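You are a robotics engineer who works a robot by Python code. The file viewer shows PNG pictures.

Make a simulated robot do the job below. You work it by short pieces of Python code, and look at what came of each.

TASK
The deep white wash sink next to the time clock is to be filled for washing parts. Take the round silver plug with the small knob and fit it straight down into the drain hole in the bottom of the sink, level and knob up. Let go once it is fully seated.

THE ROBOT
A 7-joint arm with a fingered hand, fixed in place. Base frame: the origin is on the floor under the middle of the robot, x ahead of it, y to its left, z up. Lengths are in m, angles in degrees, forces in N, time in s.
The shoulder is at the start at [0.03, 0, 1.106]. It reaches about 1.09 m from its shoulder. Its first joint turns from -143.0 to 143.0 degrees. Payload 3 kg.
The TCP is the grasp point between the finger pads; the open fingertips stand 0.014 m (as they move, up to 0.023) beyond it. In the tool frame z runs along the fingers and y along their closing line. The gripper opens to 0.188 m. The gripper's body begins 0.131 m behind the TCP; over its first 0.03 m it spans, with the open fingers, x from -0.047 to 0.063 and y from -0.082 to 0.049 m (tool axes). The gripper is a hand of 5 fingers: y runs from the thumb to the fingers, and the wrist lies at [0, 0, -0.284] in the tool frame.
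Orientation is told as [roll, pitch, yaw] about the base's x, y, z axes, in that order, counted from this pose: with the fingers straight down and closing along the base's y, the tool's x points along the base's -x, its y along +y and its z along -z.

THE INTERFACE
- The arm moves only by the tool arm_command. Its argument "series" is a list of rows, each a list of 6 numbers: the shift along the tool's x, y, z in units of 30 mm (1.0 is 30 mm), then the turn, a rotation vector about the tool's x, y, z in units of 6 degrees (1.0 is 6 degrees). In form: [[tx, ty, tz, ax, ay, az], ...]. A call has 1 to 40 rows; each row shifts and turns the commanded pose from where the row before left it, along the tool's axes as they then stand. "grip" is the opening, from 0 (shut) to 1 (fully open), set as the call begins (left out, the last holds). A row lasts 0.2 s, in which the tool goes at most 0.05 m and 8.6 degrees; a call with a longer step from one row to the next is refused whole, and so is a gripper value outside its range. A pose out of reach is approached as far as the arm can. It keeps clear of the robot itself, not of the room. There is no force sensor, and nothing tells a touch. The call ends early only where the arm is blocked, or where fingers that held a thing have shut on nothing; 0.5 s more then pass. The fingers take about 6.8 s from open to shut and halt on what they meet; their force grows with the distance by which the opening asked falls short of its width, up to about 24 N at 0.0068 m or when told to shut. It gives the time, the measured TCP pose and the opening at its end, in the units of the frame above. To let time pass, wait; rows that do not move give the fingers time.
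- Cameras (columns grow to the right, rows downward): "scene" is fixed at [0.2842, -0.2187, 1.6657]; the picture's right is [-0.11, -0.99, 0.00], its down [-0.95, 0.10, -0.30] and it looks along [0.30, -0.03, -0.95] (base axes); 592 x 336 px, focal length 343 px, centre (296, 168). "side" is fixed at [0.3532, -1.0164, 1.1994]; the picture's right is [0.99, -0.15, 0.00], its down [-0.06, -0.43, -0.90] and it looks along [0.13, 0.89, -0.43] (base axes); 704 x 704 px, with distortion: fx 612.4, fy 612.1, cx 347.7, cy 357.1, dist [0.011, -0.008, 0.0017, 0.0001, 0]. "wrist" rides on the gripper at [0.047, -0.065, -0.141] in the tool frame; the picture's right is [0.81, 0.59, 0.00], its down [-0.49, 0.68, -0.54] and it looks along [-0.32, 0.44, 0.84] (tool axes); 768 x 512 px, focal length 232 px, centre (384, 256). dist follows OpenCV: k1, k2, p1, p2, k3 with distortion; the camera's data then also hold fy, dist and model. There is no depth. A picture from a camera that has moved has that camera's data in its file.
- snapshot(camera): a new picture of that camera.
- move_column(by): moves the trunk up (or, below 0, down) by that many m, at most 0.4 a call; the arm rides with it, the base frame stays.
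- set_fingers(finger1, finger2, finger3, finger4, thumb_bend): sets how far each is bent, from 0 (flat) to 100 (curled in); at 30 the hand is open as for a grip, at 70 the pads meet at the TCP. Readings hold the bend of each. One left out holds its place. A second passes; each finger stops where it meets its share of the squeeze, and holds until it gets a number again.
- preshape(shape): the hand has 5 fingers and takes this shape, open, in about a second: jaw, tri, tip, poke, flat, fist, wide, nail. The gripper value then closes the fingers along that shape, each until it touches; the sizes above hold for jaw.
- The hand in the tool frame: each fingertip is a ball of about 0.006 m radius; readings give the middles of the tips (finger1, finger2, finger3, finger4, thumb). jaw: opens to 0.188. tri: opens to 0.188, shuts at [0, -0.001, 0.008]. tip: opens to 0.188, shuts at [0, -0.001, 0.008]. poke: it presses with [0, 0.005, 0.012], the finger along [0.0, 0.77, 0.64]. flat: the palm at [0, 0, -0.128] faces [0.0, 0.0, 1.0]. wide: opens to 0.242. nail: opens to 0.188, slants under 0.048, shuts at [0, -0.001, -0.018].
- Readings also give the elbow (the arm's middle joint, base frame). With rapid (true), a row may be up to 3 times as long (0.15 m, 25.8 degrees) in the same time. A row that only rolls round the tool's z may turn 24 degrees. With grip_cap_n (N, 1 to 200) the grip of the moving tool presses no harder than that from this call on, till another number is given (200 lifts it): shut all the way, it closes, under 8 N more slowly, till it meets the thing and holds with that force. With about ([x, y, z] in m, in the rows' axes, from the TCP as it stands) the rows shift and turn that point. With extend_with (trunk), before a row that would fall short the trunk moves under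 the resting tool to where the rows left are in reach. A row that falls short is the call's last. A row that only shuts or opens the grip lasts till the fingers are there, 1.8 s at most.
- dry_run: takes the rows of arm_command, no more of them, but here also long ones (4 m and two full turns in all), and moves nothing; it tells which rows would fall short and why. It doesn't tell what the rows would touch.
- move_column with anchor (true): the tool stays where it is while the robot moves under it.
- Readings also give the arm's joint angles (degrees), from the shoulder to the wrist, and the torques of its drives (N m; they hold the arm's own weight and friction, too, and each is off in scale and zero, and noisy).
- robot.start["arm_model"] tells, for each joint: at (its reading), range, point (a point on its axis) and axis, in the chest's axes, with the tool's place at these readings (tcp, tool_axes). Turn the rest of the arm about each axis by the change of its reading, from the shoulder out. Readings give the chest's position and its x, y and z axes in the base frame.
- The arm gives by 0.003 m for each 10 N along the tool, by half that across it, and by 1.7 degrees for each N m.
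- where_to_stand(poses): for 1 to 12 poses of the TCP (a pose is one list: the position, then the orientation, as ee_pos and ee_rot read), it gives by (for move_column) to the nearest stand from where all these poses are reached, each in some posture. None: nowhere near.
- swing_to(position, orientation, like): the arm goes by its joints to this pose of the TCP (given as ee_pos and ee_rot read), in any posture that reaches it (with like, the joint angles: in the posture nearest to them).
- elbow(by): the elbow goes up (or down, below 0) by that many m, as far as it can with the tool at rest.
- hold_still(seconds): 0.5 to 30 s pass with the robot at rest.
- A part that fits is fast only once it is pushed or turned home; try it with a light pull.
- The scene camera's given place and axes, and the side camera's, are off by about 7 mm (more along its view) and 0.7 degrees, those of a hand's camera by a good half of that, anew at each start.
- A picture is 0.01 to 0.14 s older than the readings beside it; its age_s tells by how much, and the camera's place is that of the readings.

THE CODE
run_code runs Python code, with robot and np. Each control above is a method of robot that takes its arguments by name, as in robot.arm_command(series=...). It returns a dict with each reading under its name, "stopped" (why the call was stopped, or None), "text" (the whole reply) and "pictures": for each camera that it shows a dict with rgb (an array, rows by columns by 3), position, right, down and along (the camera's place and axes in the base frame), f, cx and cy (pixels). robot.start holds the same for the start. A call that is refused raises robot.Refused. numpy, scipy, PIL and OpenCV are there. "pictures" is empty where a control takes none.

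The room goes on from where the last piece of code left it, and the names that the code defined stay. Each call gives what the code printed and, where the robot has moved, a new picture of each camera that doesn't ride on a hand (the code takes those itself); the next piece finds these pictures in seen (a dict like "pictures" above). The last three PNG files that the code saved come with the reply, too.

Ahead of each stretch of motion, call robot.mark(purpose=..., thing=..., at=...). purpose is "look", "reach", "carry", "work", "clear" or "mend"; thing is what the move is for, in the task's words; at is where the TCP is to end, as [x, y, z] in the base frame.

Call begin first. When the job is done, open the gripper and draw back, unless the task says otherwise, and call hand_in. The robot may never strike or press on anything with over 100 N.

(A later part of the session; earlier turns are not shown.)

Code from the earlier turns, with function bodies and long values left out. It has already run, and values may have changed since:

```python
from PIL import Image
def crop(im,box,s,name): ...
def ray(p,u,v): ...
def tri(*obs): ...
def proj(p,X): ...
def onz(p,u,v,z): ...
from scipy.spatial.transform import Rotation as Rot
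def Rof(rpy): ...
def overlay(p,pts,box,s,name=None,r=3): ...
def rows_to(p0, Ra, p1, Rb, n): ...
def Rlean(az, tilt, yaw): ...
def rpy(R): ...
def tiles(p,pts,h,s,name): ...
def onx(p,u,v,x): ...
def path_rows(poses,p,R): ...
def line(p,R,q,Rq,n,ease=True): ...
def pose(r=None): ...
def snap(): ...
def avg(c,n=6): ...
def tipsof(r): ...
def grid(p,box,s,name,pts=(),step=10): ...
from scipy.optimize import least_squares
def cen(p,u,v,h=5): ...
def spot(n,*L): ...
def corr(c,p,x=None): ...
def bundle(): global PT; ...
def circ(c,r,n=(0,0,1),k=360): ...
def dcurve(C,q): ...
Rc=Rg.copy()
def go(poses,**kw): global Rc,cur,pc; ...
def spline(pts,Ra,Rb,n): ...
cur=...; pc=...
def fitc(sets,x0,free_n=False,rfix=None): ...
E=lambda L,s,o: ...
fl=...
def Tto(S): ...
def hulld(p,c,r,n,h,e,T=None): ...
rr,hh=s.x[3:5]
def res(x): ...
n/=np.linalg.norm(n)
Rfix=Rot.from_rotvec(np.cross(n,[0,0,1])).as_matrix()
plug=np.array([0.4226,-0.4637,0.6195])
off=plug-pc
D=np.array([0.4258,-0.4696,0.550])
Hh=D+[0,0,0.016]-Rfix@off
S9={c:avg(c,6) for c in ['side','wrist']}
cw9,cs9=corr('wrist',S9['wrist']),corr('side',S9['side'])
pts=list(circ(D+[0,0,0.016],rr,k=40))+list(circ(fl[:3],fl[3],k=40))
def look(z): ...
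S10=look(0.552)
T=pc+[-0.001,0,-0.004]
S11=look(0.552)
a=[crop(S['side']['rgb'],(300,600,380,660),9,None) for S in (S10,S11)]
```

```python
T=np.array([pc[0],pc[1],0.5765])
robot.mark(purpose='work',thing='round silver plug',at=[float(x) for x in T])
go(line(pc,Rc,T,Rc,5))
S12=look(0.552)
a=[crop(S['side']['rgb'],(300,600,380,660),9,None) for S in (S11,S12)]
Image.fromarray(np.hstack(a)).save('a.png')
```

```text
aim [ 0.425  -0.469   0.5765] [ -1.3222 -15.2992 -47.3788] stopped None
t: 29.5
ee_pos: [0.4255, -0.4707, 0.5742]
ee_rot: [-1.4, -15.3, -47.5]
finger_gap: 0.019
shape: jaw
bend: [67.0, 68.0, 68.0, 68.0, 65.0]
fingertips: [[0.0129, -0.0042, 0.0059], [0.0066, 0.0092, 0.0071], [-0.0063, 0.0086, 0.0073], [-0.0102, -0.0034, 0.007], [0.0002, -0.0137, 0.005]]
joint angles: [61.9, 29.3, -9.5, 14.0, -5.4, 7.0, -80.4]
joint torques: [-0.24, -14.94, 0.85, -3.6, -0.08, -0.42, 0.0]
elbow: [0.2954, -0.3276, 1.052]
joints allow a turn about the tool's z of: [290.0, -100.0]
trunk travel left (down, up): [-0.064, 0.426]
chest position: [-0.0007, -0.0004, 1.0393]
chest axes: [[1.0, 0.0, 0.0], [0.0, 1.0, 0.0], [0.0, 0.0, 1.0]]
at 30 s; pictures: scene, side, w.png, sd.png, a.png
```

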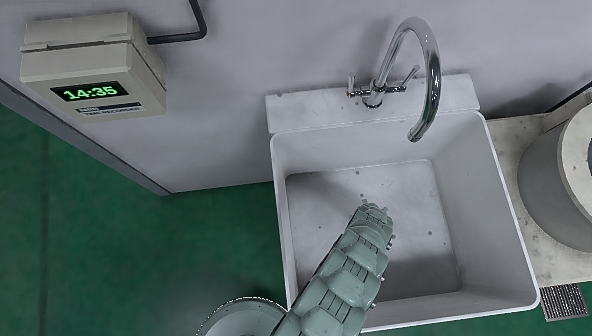

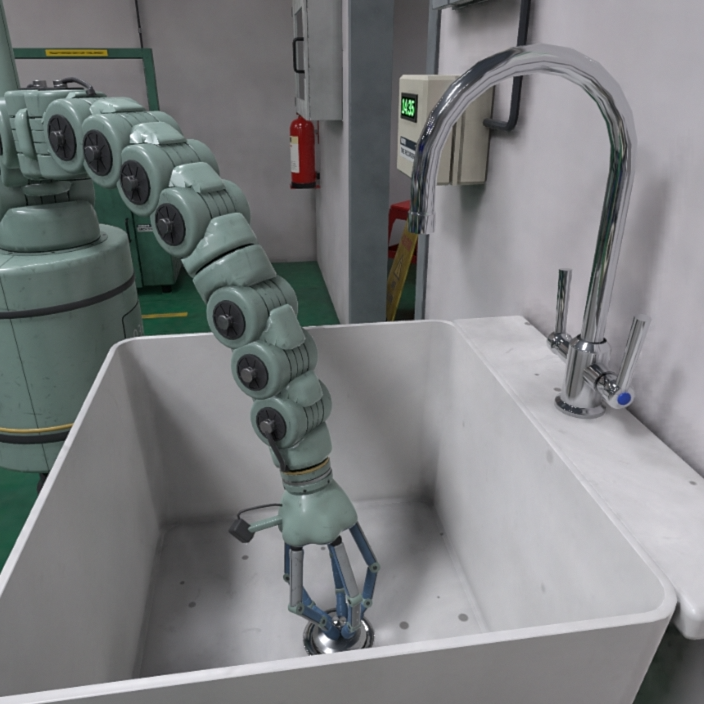

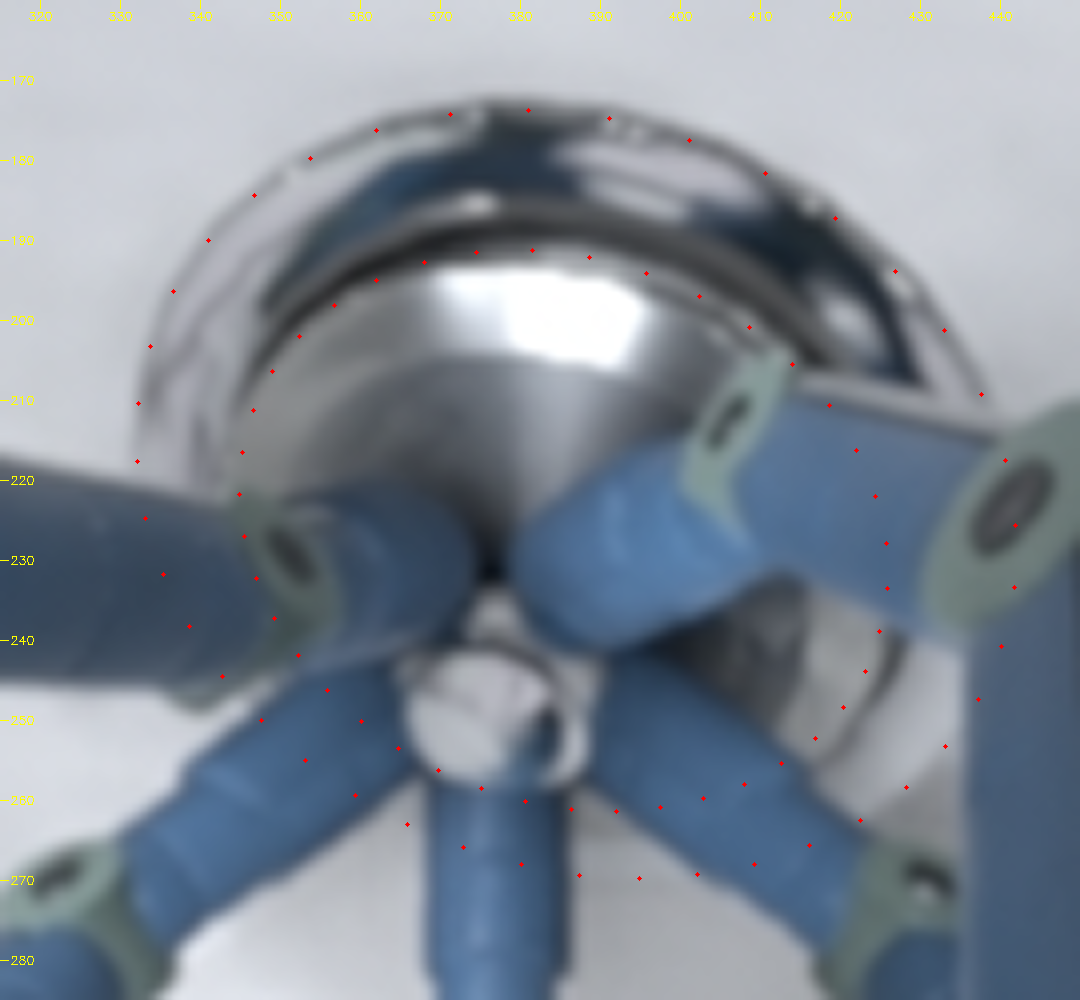

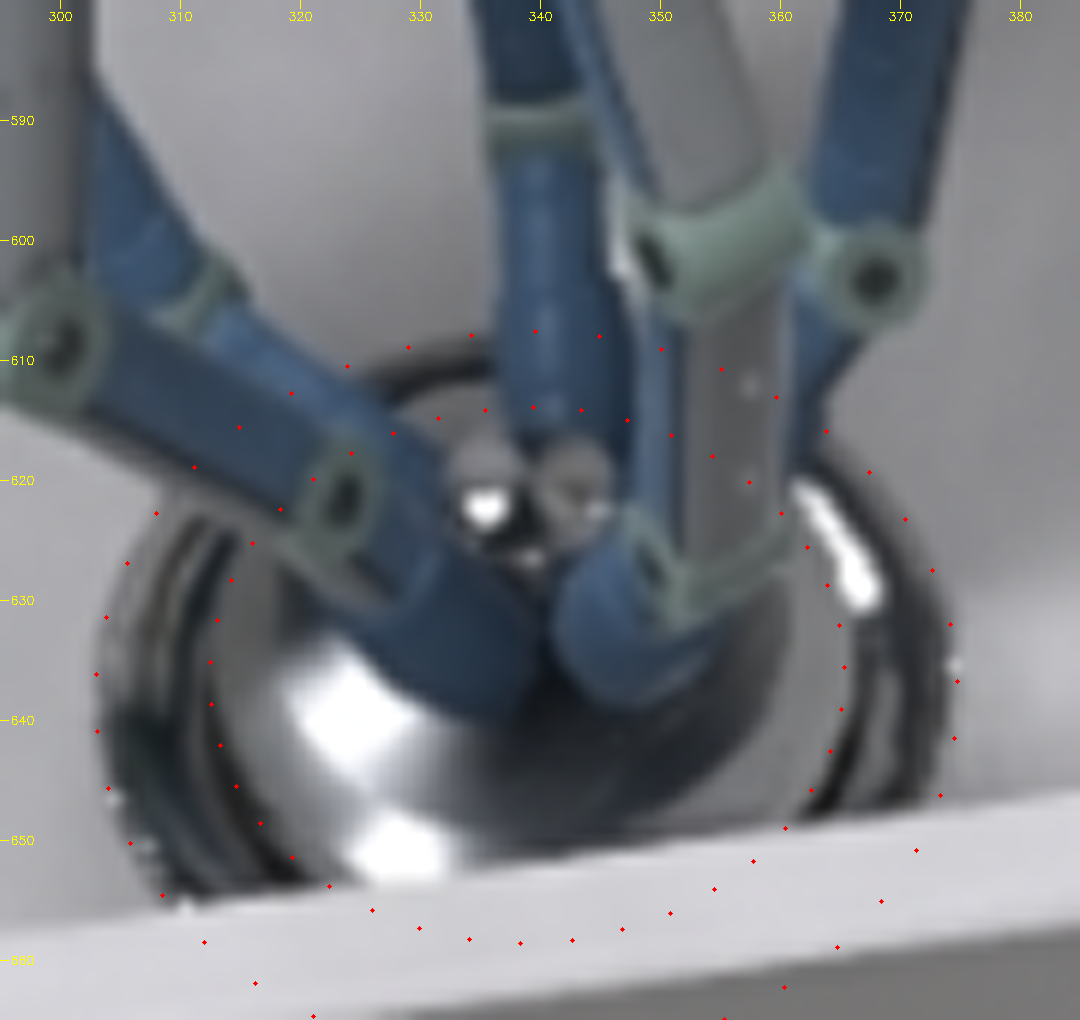

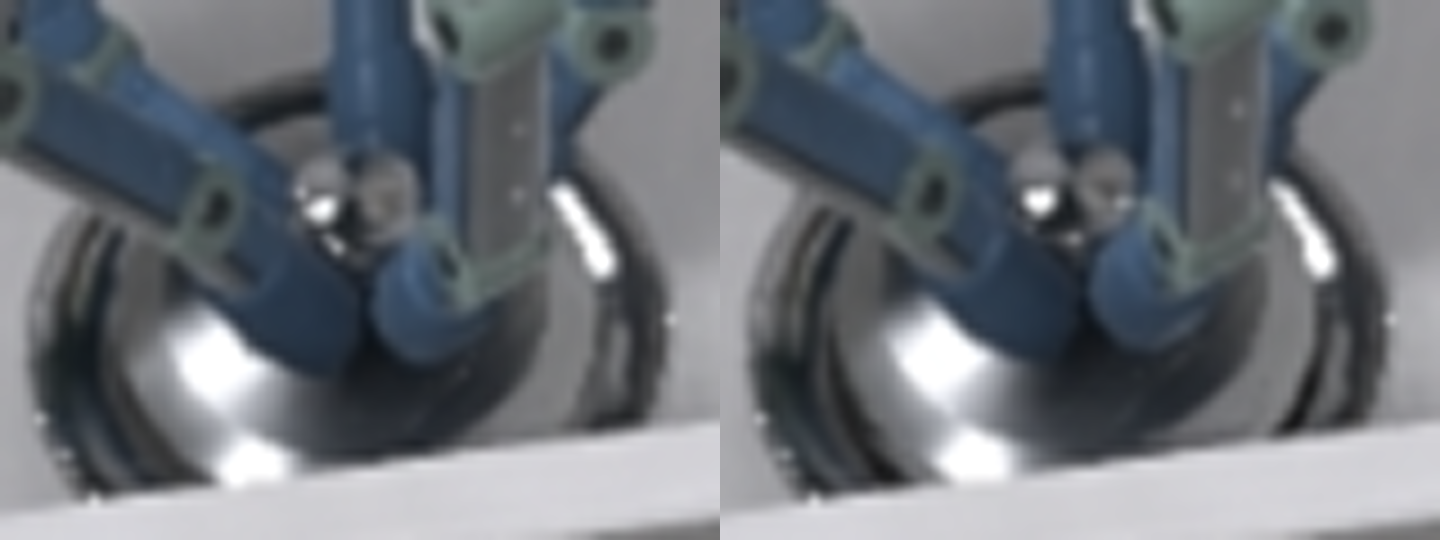

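```python
T=pc+[-0.0009,0.0008,0.002]
robot.mark(purpose='work',thing='round silver plug',at=[float(x) for x in T])
go(line(pc,Rc,T,Rc,2))
S13=look(0.558)
```

```text
aim [ 0.4241 -0.4682  0.5785] [ -1.3222 -15.2992 -47.3788] stopped None
t: 30.4
ee_pos: [0.4253, -0.4696, 0.577]
ee_rot: [-1.4, -15.4, -47.5]
finger_gap: 0.019
shape: jaw
bend: [67.0, 68.0, 68.0, 68.0, 65.0]
fingertips: [[0.0129, -0.0042, 0.0059], [0.0066, 0.0092, 0.0071], [-0.0063, 0.0086, 0.0073], [-0.0102, -0.0034, 0.007], [0.0002, -0.0137, 0.005]]
joint angles: [62.1, 29.0, -9.7, 14.3, -4.8, 6.8, -80.6]
joint torques: [0.11, -15.07, 1.0, -3.49, -0.05, -0.29, -0.03]
elbow: [0.2931, -0.3234, 1.0549]
joints allow a turn about the tool's z of: [290.0, -100.0]
trunk travel left (down, up): [-0.064, 0.426]
chest position: [-0.0007, -0.0004, 1.0393]
chest axes: [[1.0, 0.0, 0.0], [0.0, 1.0, 0.0], [0.0, 0.0, 1.0]]
at 30 s; pictures: scene, side, w.png, sd.png
```

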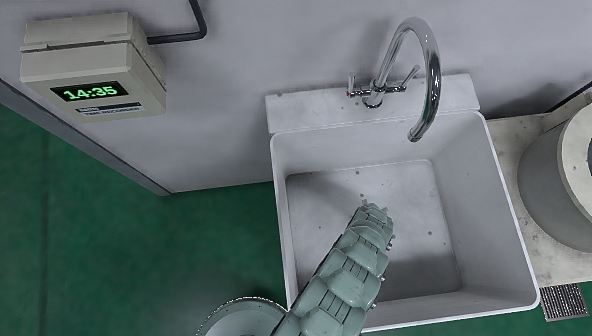

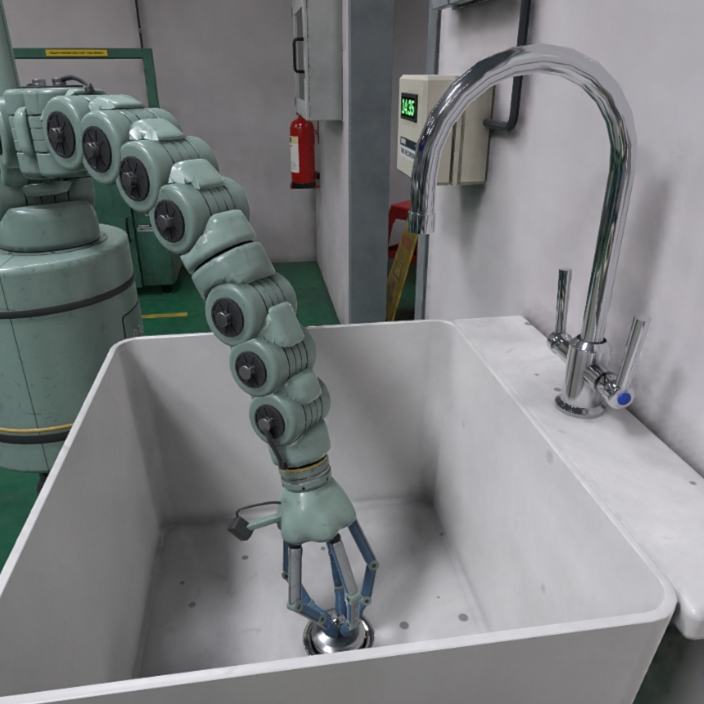

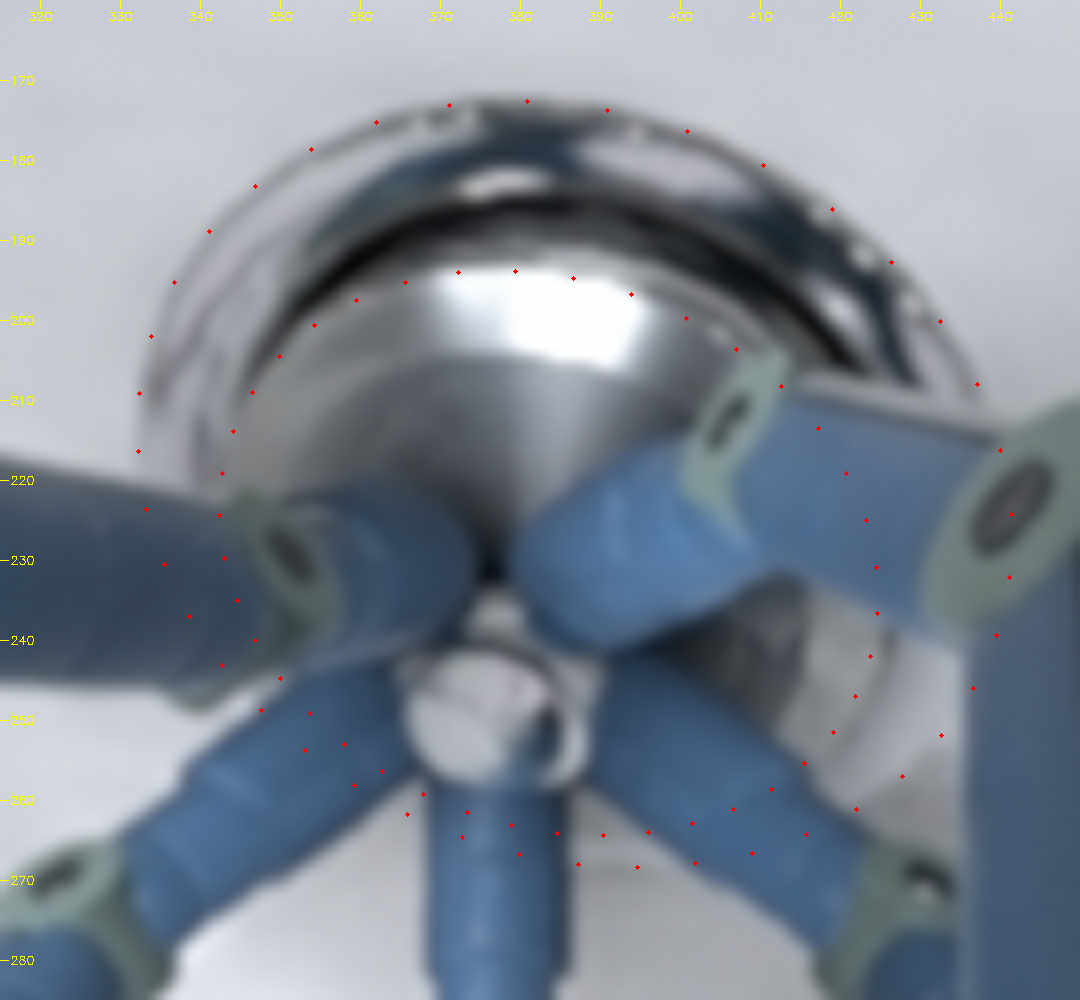

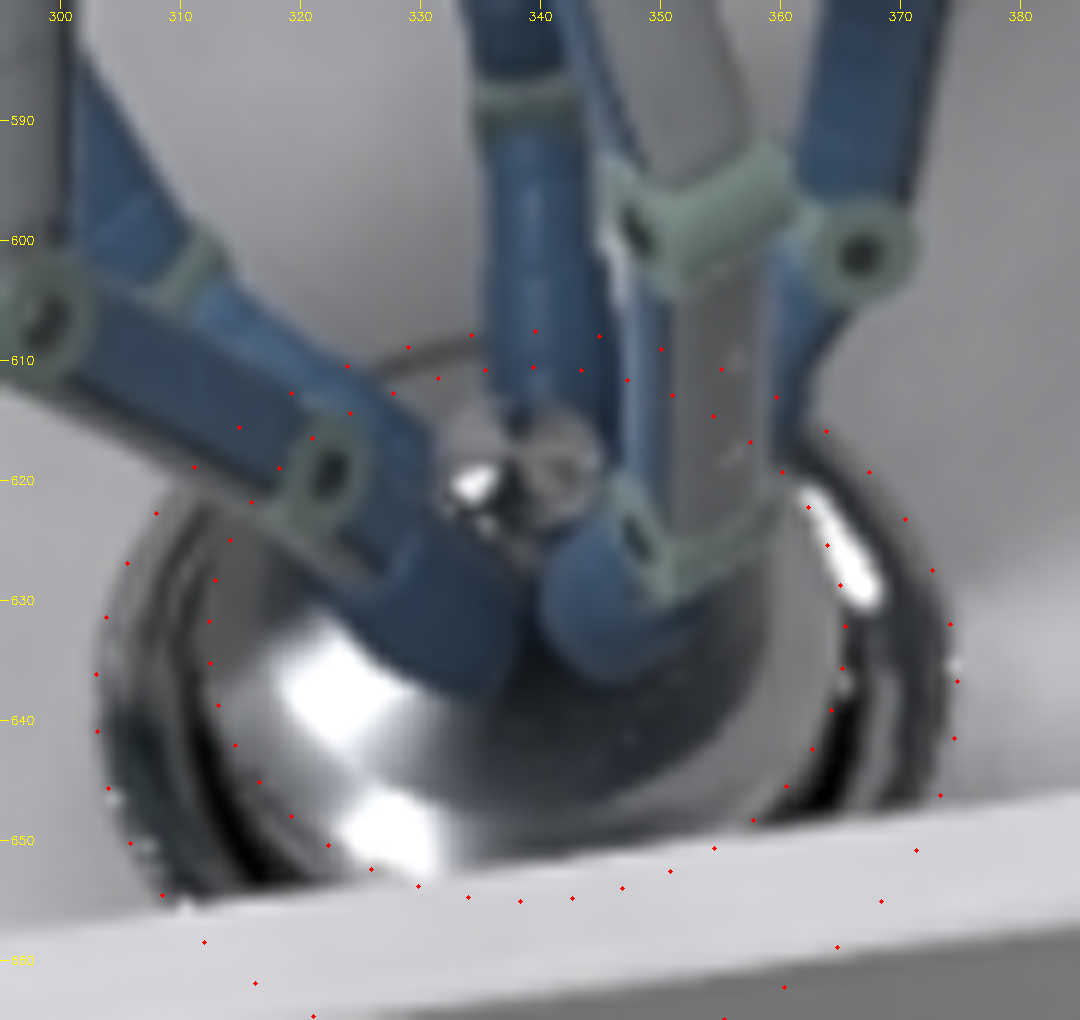

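```python
T=np.array([pc[0],pc[1],0.563])
robot.mark(purpose='work',thing='round silver plug',at=[float(x) for x in T])
go(line(pc,Rc,T,Rc,8))
S14=look(0.553)
a=[crop(S['side']['rgb'],(300,600,380,660),9,None) for S in (S11,S14)]
Image.fromarray(np.hstack(a)).save('a.png')
```

```text
aim [ 0.4241 -0.4682  0.563 ] [ -1.3222 -15.2992 -47.3788] stopped None
t: 32.5
ee_pos: [0.4251, -0.4696, 0.57]
ee_rot: [-1.3, -15.3, -47.3]
finger_gap: 0.0201
shape: jaw
bend: [69.0, 69.0, 69.0, 68.0, 65.0]
fingertips: [[0.0115, -0.0044, 0.0042], [0.0064, 0.008, 0.0054], [-0.0043, 0.0076, 0.0057], [-0.0102, -0.0034, 0.007], [0.0002, -0.0137, 0.005]]
joint angles: [61.9, 29.6, -9.4, 13.8, -5.7, 6.9, -80.5]
joint torques: [1.27, 7.75, 2.19, 9.92, -0.09, 1.91, -0.05]
elbow: [0.2936, -0.3262, 1.0482]
joints allow a turn about the tool's z of: [290.0, -110.0]
trunk travel left (down, up): [-0.064, 0.426]
chest position: [-0.0001, 0.0004, 1.0393]
chest axes: [[1.0, 0.0, 0.0006], [0.0, 1.0, -0.0008], [-0.0006, 0.0008, 1.0]]
at 33 s; pictures: scene, side, w.png, sd.png, a.png
```

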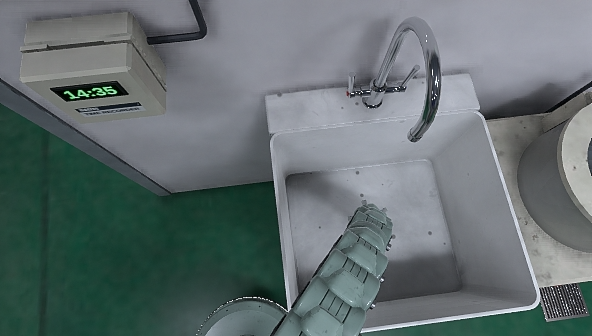

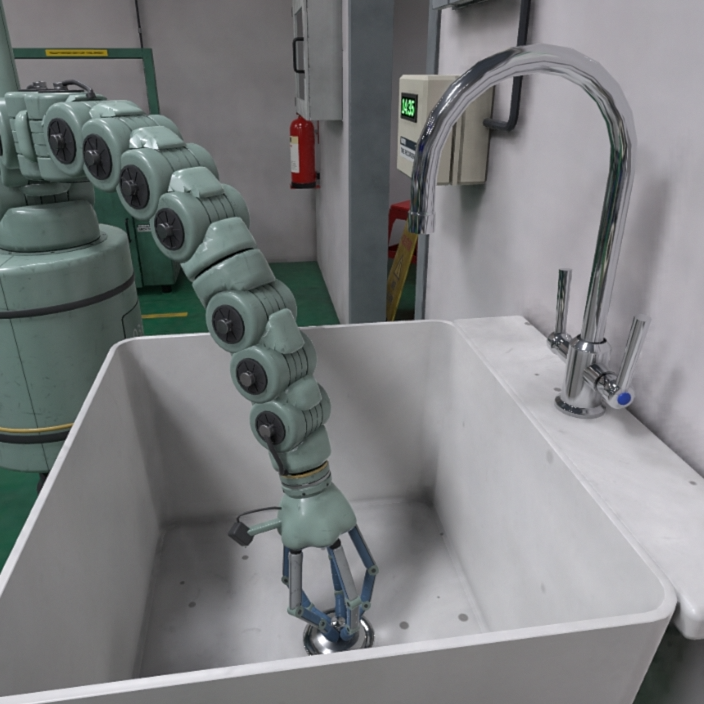

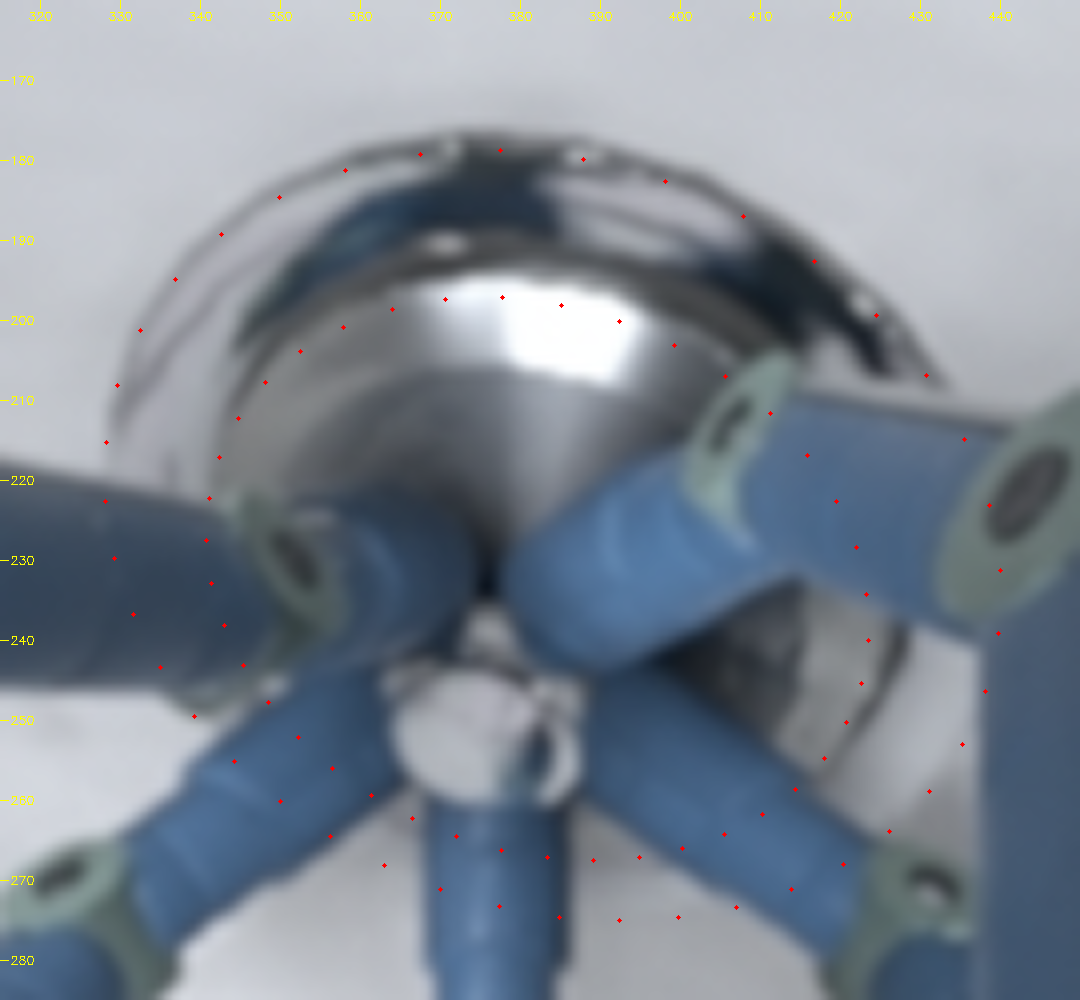

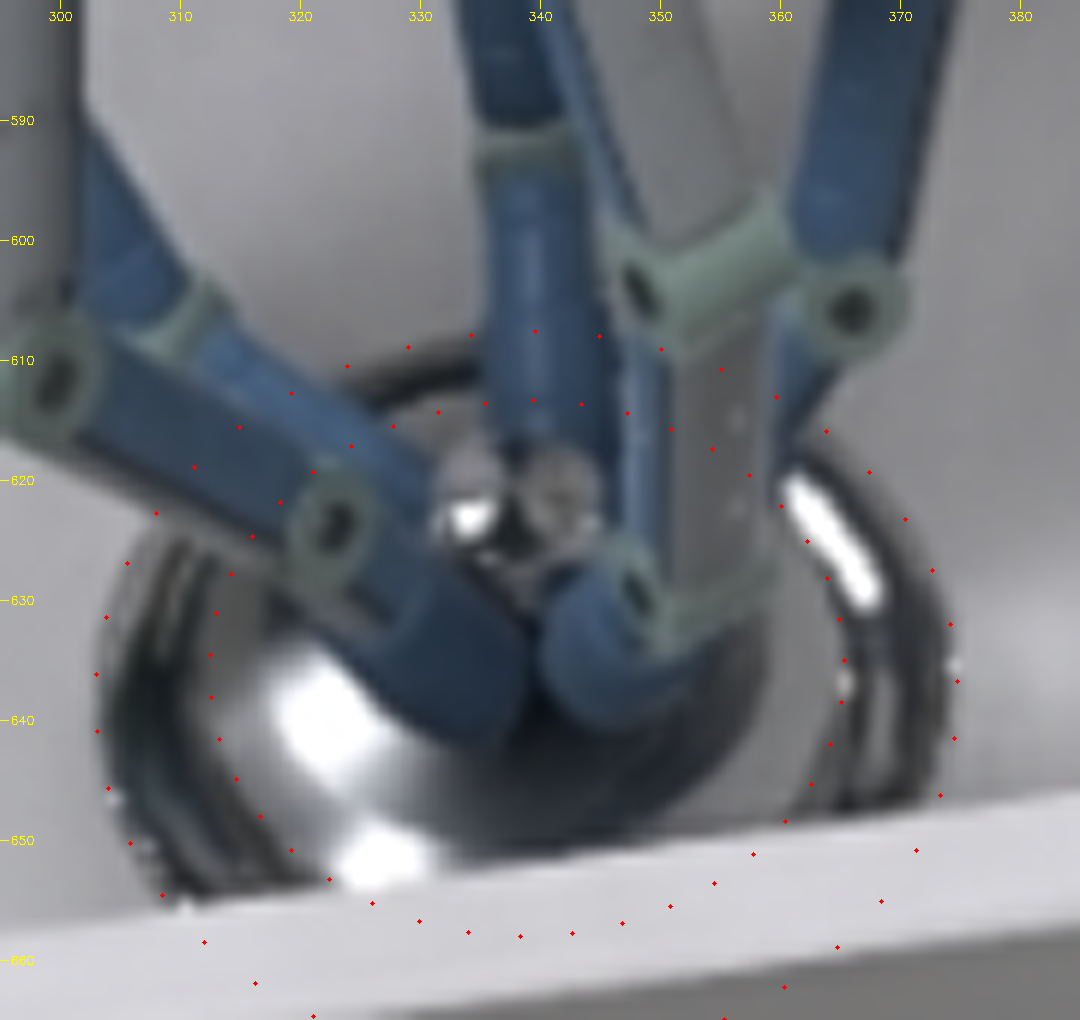

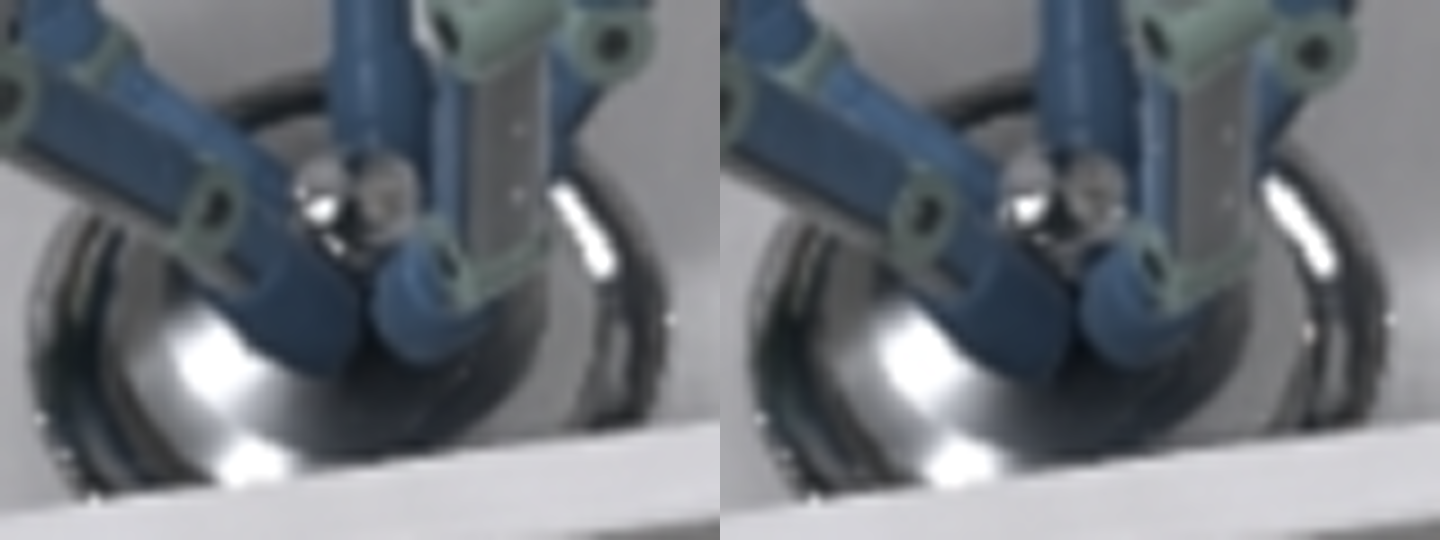

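```python
End=np.array([0.37,-0.38,0.91])
e=np.array([pc[0],pc[1],0.5725])
up=[(e+[0,0,z],Rc) for z in (0.0005,0.0015,0.003,0.005,0.008,0.014,0.024,0.04)]
q=up[-1][0]
for s in np.linspace(0,1,13)[1:]:
    s2=0.6*s+0.4*(3*s*s-2*s**3);up.append((q+(End-q)*np.array([s2**1.7,s2**1.7,s2]),Rc))
d=robot.dry_run(series=path_rows(line(pc,Rc,e,Rc,3)+up,pc,Rc))['text'];print(d)
if d.startswith('every'):
    robot.mark(purpose='clear',thing='round silver plug',at=[float(x) for x in End])
    go(line(pc,Rc,e,Rc,3))
    go(up,grip=0.3)
    S15={c:avg(c,6) for c in ['side','wrist','scene']}
    pts=list(circ([D[0],D[1],0.553],rr,k=24))+[[D[0],D[1],0.5725]]
    cw=corr('wrist',S15['wrist']);u,v=proj(cw,D).astype(int)
    grid(cw,(u-40,v-40,u+40,v+40),10,'w.png',pts);grid(corr('side',S15['side']),(295,590,385,665),11,'sd.png',pts);grid(corr('scene',S15['scene']),(343,195,393,245),16,'sc.png',pts)
```

```text
every row is in reach
fingertips at the last pose, as now bent (base frame): [[0.36, -0.376, 0.902], [0.373, -0.372, 0.902], [0.38, -0.38, 0.904], [0.375, -0.391, 0.905], [0.36, -0.391, 0.903]]
aim [ 0.4241 -0.4682  0.5725] [ -1.3222 -15.2992 -47.3788] stopped None
t: 33.5
ee_pos: [0.4239, -0.4698, 0.572]
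ee_rot: [-1.4, -15.3, -47.6]
finger_gap: 0.0193
shape: jaw
bend: [68.0, 69.0, 69.0, 68.0, 66.0]
fingertips: [[0.0122, -0.0042, 0.0038], [0.0064, 0.008, 0.0054], [-0.0057, 0.0081, 0.0074], [-0.0102, -0.0034, 0.007], [0.0002, -0.0137, 0.005]]
joint angles: [61.8, 29.4, -9.4, 14.1, -5.6, 6.8, -80.4]
joint torques: [-0.39, -15.14, 1.05, -3.85, -0.11, -0.36, 0.03]
elbow: [0.2951, -0.3231, 1.0499]
joints allow a turn about the tool's z of: [290.0, -100.0]
trunk travel left (down, up): [-0.064, 0.426]
chest position: [-0.0008, -0.001, 1.0403]
chest axes: [[1.0, 0.0, 0.0], [0.0, 1.0, 0.0], [0.0, 0.0, 1.0]]
aim [ 0.37 -0.38  0.91] [ -1.3222 -15.2992 -47.3788] stopped None
t: 39.0
ee_pos: [0.3694, -0.3828, 0.9078]
ee_rot: [-1.4, -15.5, -47.5]
finger_gap: 0.0566
shape: jaw
bend: [58.0, 58.0, 58.0, 58.0, 58.0]
fingertips: [[0.0324, -0.0108, 0.0071], [0.0196, 0.0279, 0.0074], [-0.0194, 0.0281, 0.0066], [-0.0334, -0.0103, 0.0073], [0.0, -0.0336, 0.0079]]
joint angles: [53.1, 8.8, -7.4, 25.4, 18.5, 12.3, -100.4]
joint torques: [0.18, -11.85, 2.38, -2.62, 0.05, -0.58, -0.03]
elbow: [0.2368, -0.1874, 1.3515]
joints allow a turn about the tool's z of: [290.0, -110.0]
trunk travel left (down, up): [-0.064, 0.426]
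chest position: [-0.0, 0.0007, 1.0407]
chest axes: [[1.0, 0.0, 0.0001], [0.0, 1.0, 0.0001], [-0.0001, -0.0001, 1.0]]
at 39 s; pictures: scene, side, w.png, sd.png, sc.png
```

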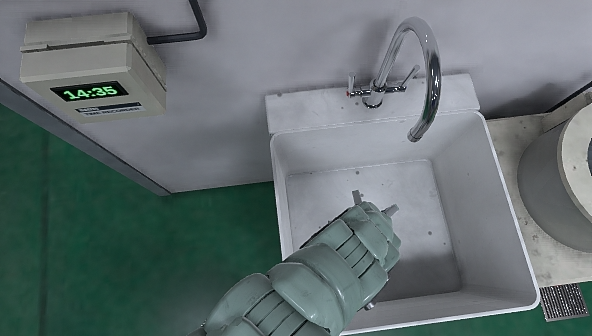

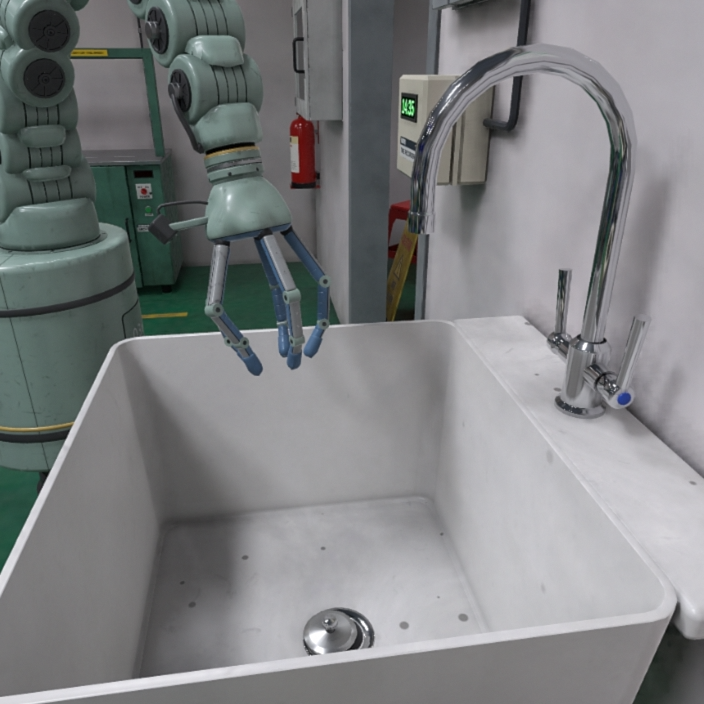

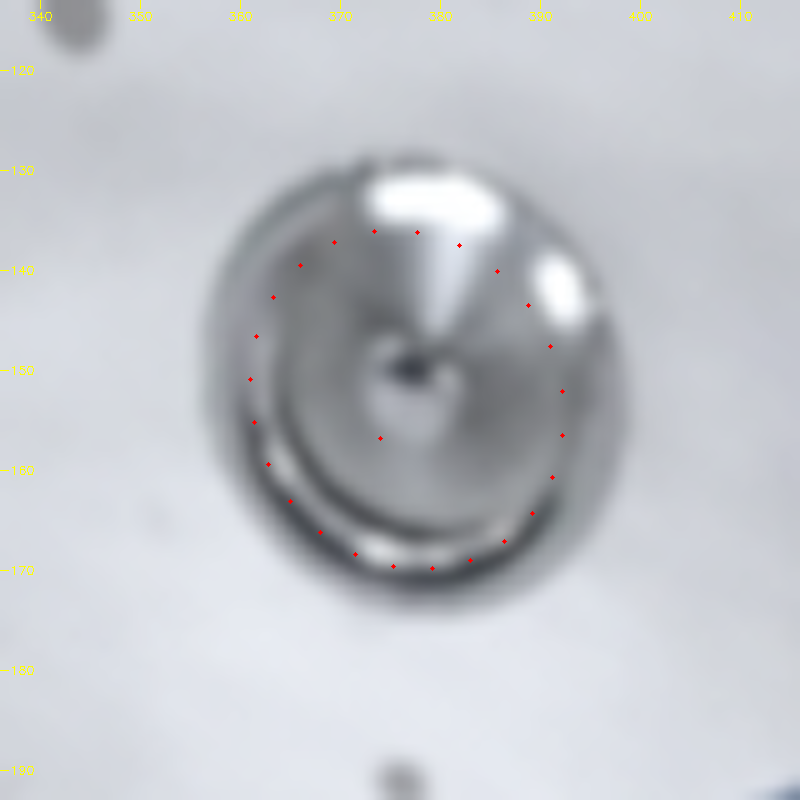

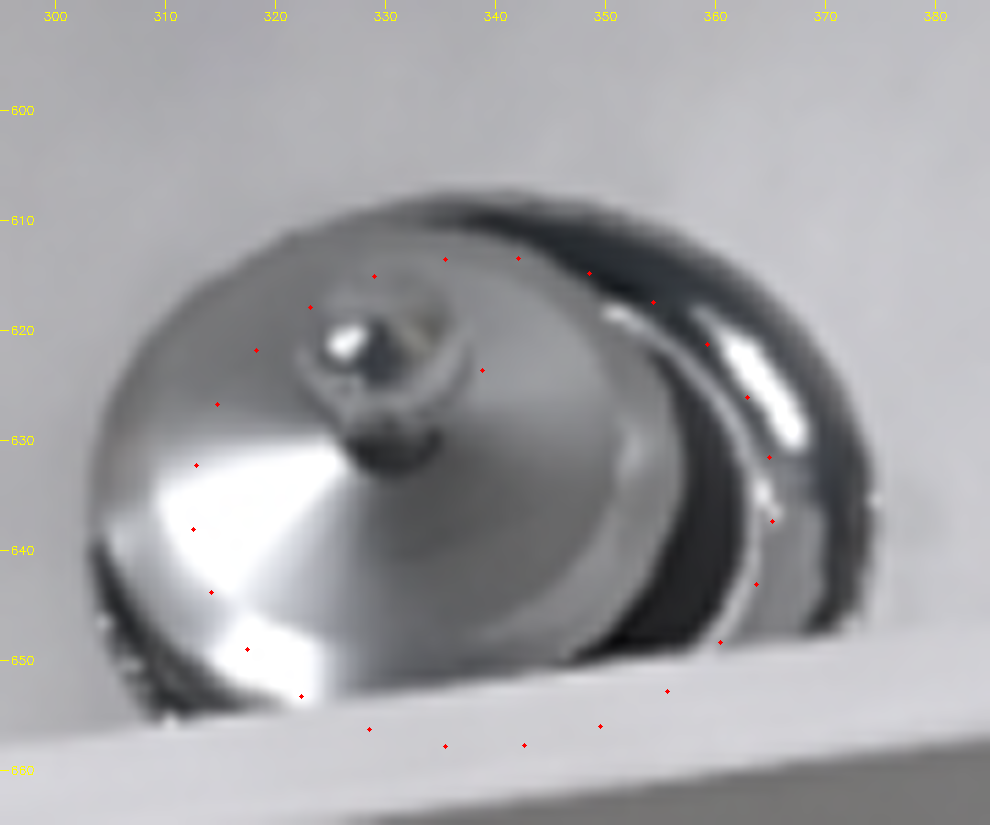

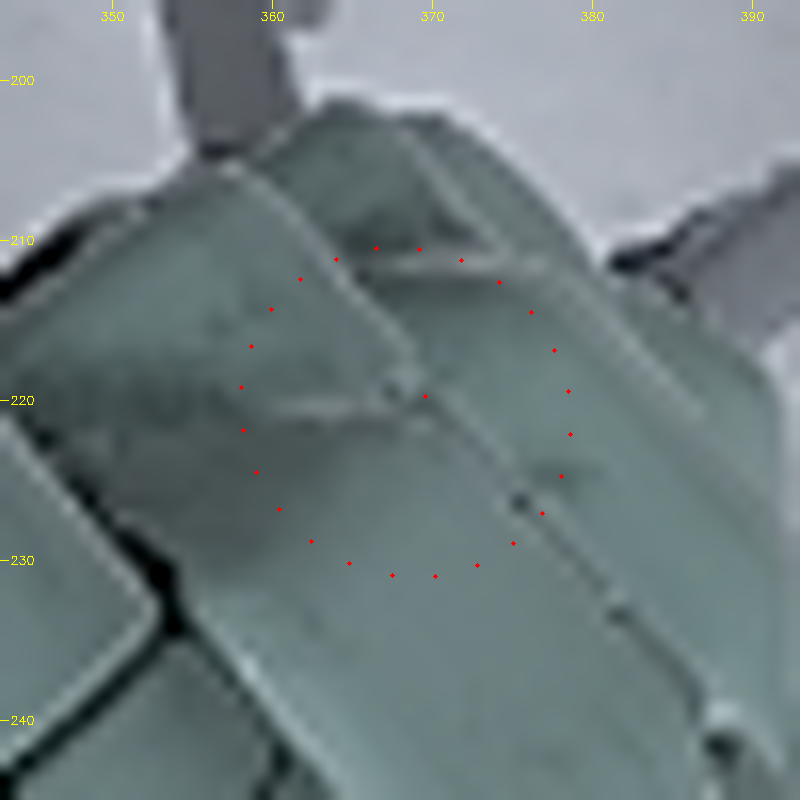

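```python
cs15,cw15=corr('side',S15['side']),corr('wrist',S15['wrist'])
def refine(cw,names,h=9):
    # correct this wrist picture's place by the stains on the basin floor
    uv=[];X=[]
    for n in names:
        u,v=proj(cw,PT[n])
        if h+2<u<768-h and h+2<v<500: uv.append(cen(cw,u,v,h));X.append(PT[n]);print(n,np.array(uv[-1])-[u,v])
    def mk(x):
        q=dict(cw);q['position']=cw['position']+x;return q
    s=least_squares(lambda x:np.r_[(proj(mk(x),np.array(X))-np.array(uv)).ravel(),x/0.003],np.zeros(3),x_scale=0.01,loss='soft_l1');print(s.x,s.fun);return mk(s.x)
cw15=refine(cw15,['L','M','F','H','G'],7)
print(tri((cs15,330,622),(cw15,377.3,152.3)))
e15=E([(90,500),(685,460),(430,225),(170,310),(610,305),(200,660),(600,635)],11,[295,590])
u,v=proj(corr('wrist',S15['wrist']),D).astype(int)
ew15=E([(288,380),(440,525),(330,480),(420,172),(598,330),(545,485)],10,[u-40,v-40])
x15=fitc([(cs15,e15,None),(cw15,ew15,None)],[0.415,-0.466,0.553,0.0334])
Rv=Rof([0,0,-48])
for tilt in (0,2,4):
    Rv_=Rlean(-50,tilt,-48);Hv=np.array([0.415,-0.466,0.605])
    print(tilt,robot.dry_run(series=path_rows(line(pc,Rc,Hv,Rv_,14)+line(Hv,Rv_,[0.426,-0.47,0.56],Rv_,5),pc,Rc))['text'])
```

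```text
L [ 0.0635 -0.3166]
M [-0.1476 -0.3396]
F [-0.2633 -0.157 ]
H [ 0.6308 -0.6487]
G [ 0.2213 -0.3657]
[ 0.0008 -0.0002 -0.0005] [-0.0404 -0.0831  0.059  -0.0723  0.3374 -0.0477 -0.3042  0.1419  0.0134
  0.078   0.2612 -0.0792 -0.1539]
(array([ 0.4162, -0.4641,  0.5714]), [0.0009506699059562768, 0.0009506699059563364])
[ 0.4155 -0.4639  0.5534  0.0338] rms 0.33295081974161395
0 every row is in reach
fingertips at the last pose, as now bent (base frame): [[0.396, -0.454, 0.552], [0.434, -0.437, 0.552], [0.461, -0.467, 0.552], [0.44, -0.503, 0.552], [0.401, -0.494, 0.551]]
2 every row is in reach
fingertips at the last pose, as now bent (base frame): [[0.396, -0.454, 0.551], [0.434, -0.438, 0.551], [0.461, -0.467, 0.553], [0.44, -0.503, 0.553], [0.401, -0.494, 0.551]]
4 every row is in reach
fingertips at the last pose, as now bent (base frame): [[0.397, -0.454, 0.55], [0.434, -0.438, 0.551], [0.461, -0.467, 0.554], [0.441, -0.503, 0.555], [0.402, -0.494, 0.551]]
at 39 s; pictures: scene, side
```

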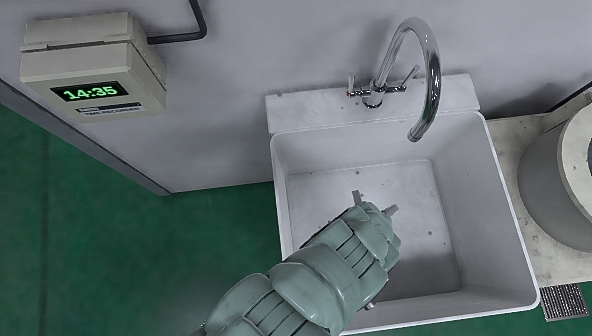

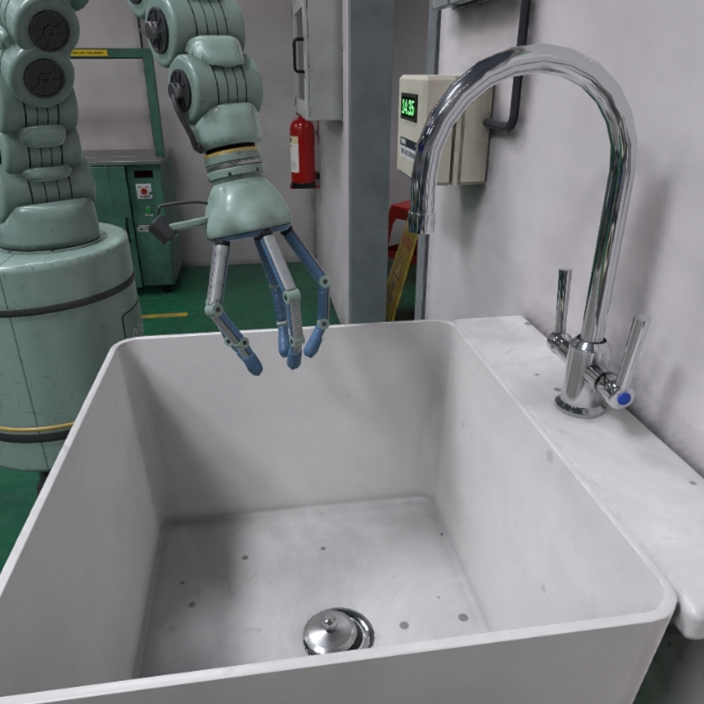

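```python
Hv=np.array([0.4155,-0.4635,0.601])
robot.mark(purpose='mend',thing='round silver plug',at=[0.4155,-0.4635,0.579])
go(line(pc,Rc,Hv,Rv,16),grip=0.2)
S16={c:avg(c,6) for c in ['side','wrist']};S16['r']=cur
t=tipsof(cur);print(t,t.mean(0))
cs16=corr('side',S16['side']);cw16=refine(corr('wrist',S16['wrist']),['L','M','H','G'],14)
pts=list(circ(x15[:3],rr,k=30))+list(circ(fl[:3],fl[3],k=30))+[x15[:3]+[0,0,0.019]]+list(t)
grid(cw16,(315,180,445,310),8,'w.png',pts);grid(cs16,(290,575,385,665),11,'sd.png',pts);
```

```text
aim [ 0.4155 -0.4635  0.601 ] [  0.   0. -48.] stopped None
t: 42.6
ee_pos: [0.4178, -0.4649, 0.6012]
ee_rot: [0.0, -0.2, -48.0]
finger_gap: 0.0372
shape: jaw
bend: [62.0, 62.0, 62.0, 62.0, 62.0]
fingertips: [[0.0237, -0.0082, 0.0077], [0.015, 0.0195, 0.0082], [-0.0134, 0.0196, 0.0071], [-0.0229, -0.0075, 0.0061], [0.0, -0.0243, 0.0081]]
joint angles: [64.6, 32.9, -9.7, 4.4, -3.1, 21.5, -86.1]
joint torques: [0.29, -13.66, 0.06, -6.34, 0.1, 0.63, 0.02]
elbow: [0.2927, -0.3491, 1.0376]
joints allow a turn about the tool's z of: [270.0, -90.0]
trunk travel left (down, up): [-0.064, 0.426]
chest position: [0.0004, 0.0001, 1.0391]
chest axes: [[1.0, 0.0, 0.0], [0.0, 1.0, 0.0], [0.0, 0.0, 1.0]]
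[[ 0.3959 -0.4528  0.5934]
 [ 0.4223 -0.4407  0.5929]
 [ 0.4413 -0.4618  0.5941]
 [ 0.4276 -0.487   0.5952]
 [ 0.3998 -0.4812  0.5931]] [ 0.4174 -0.4647  0.5938]
L [-0.6248  0.54  ]
M [-0.6452  0.4249]
H [-0.483   0.8087]
G [-0.1667  0.5409]
[-0.0004  0.0003 -0.0003] [ 0.0884  0.0372 -0.0038  0.1688  0.0678 -0.2009 -0.1612 -0.0465 -0.1335
  0.1125 -0.114 ]
at 43 s; pictures: scene, side, w.png, sd.png
```

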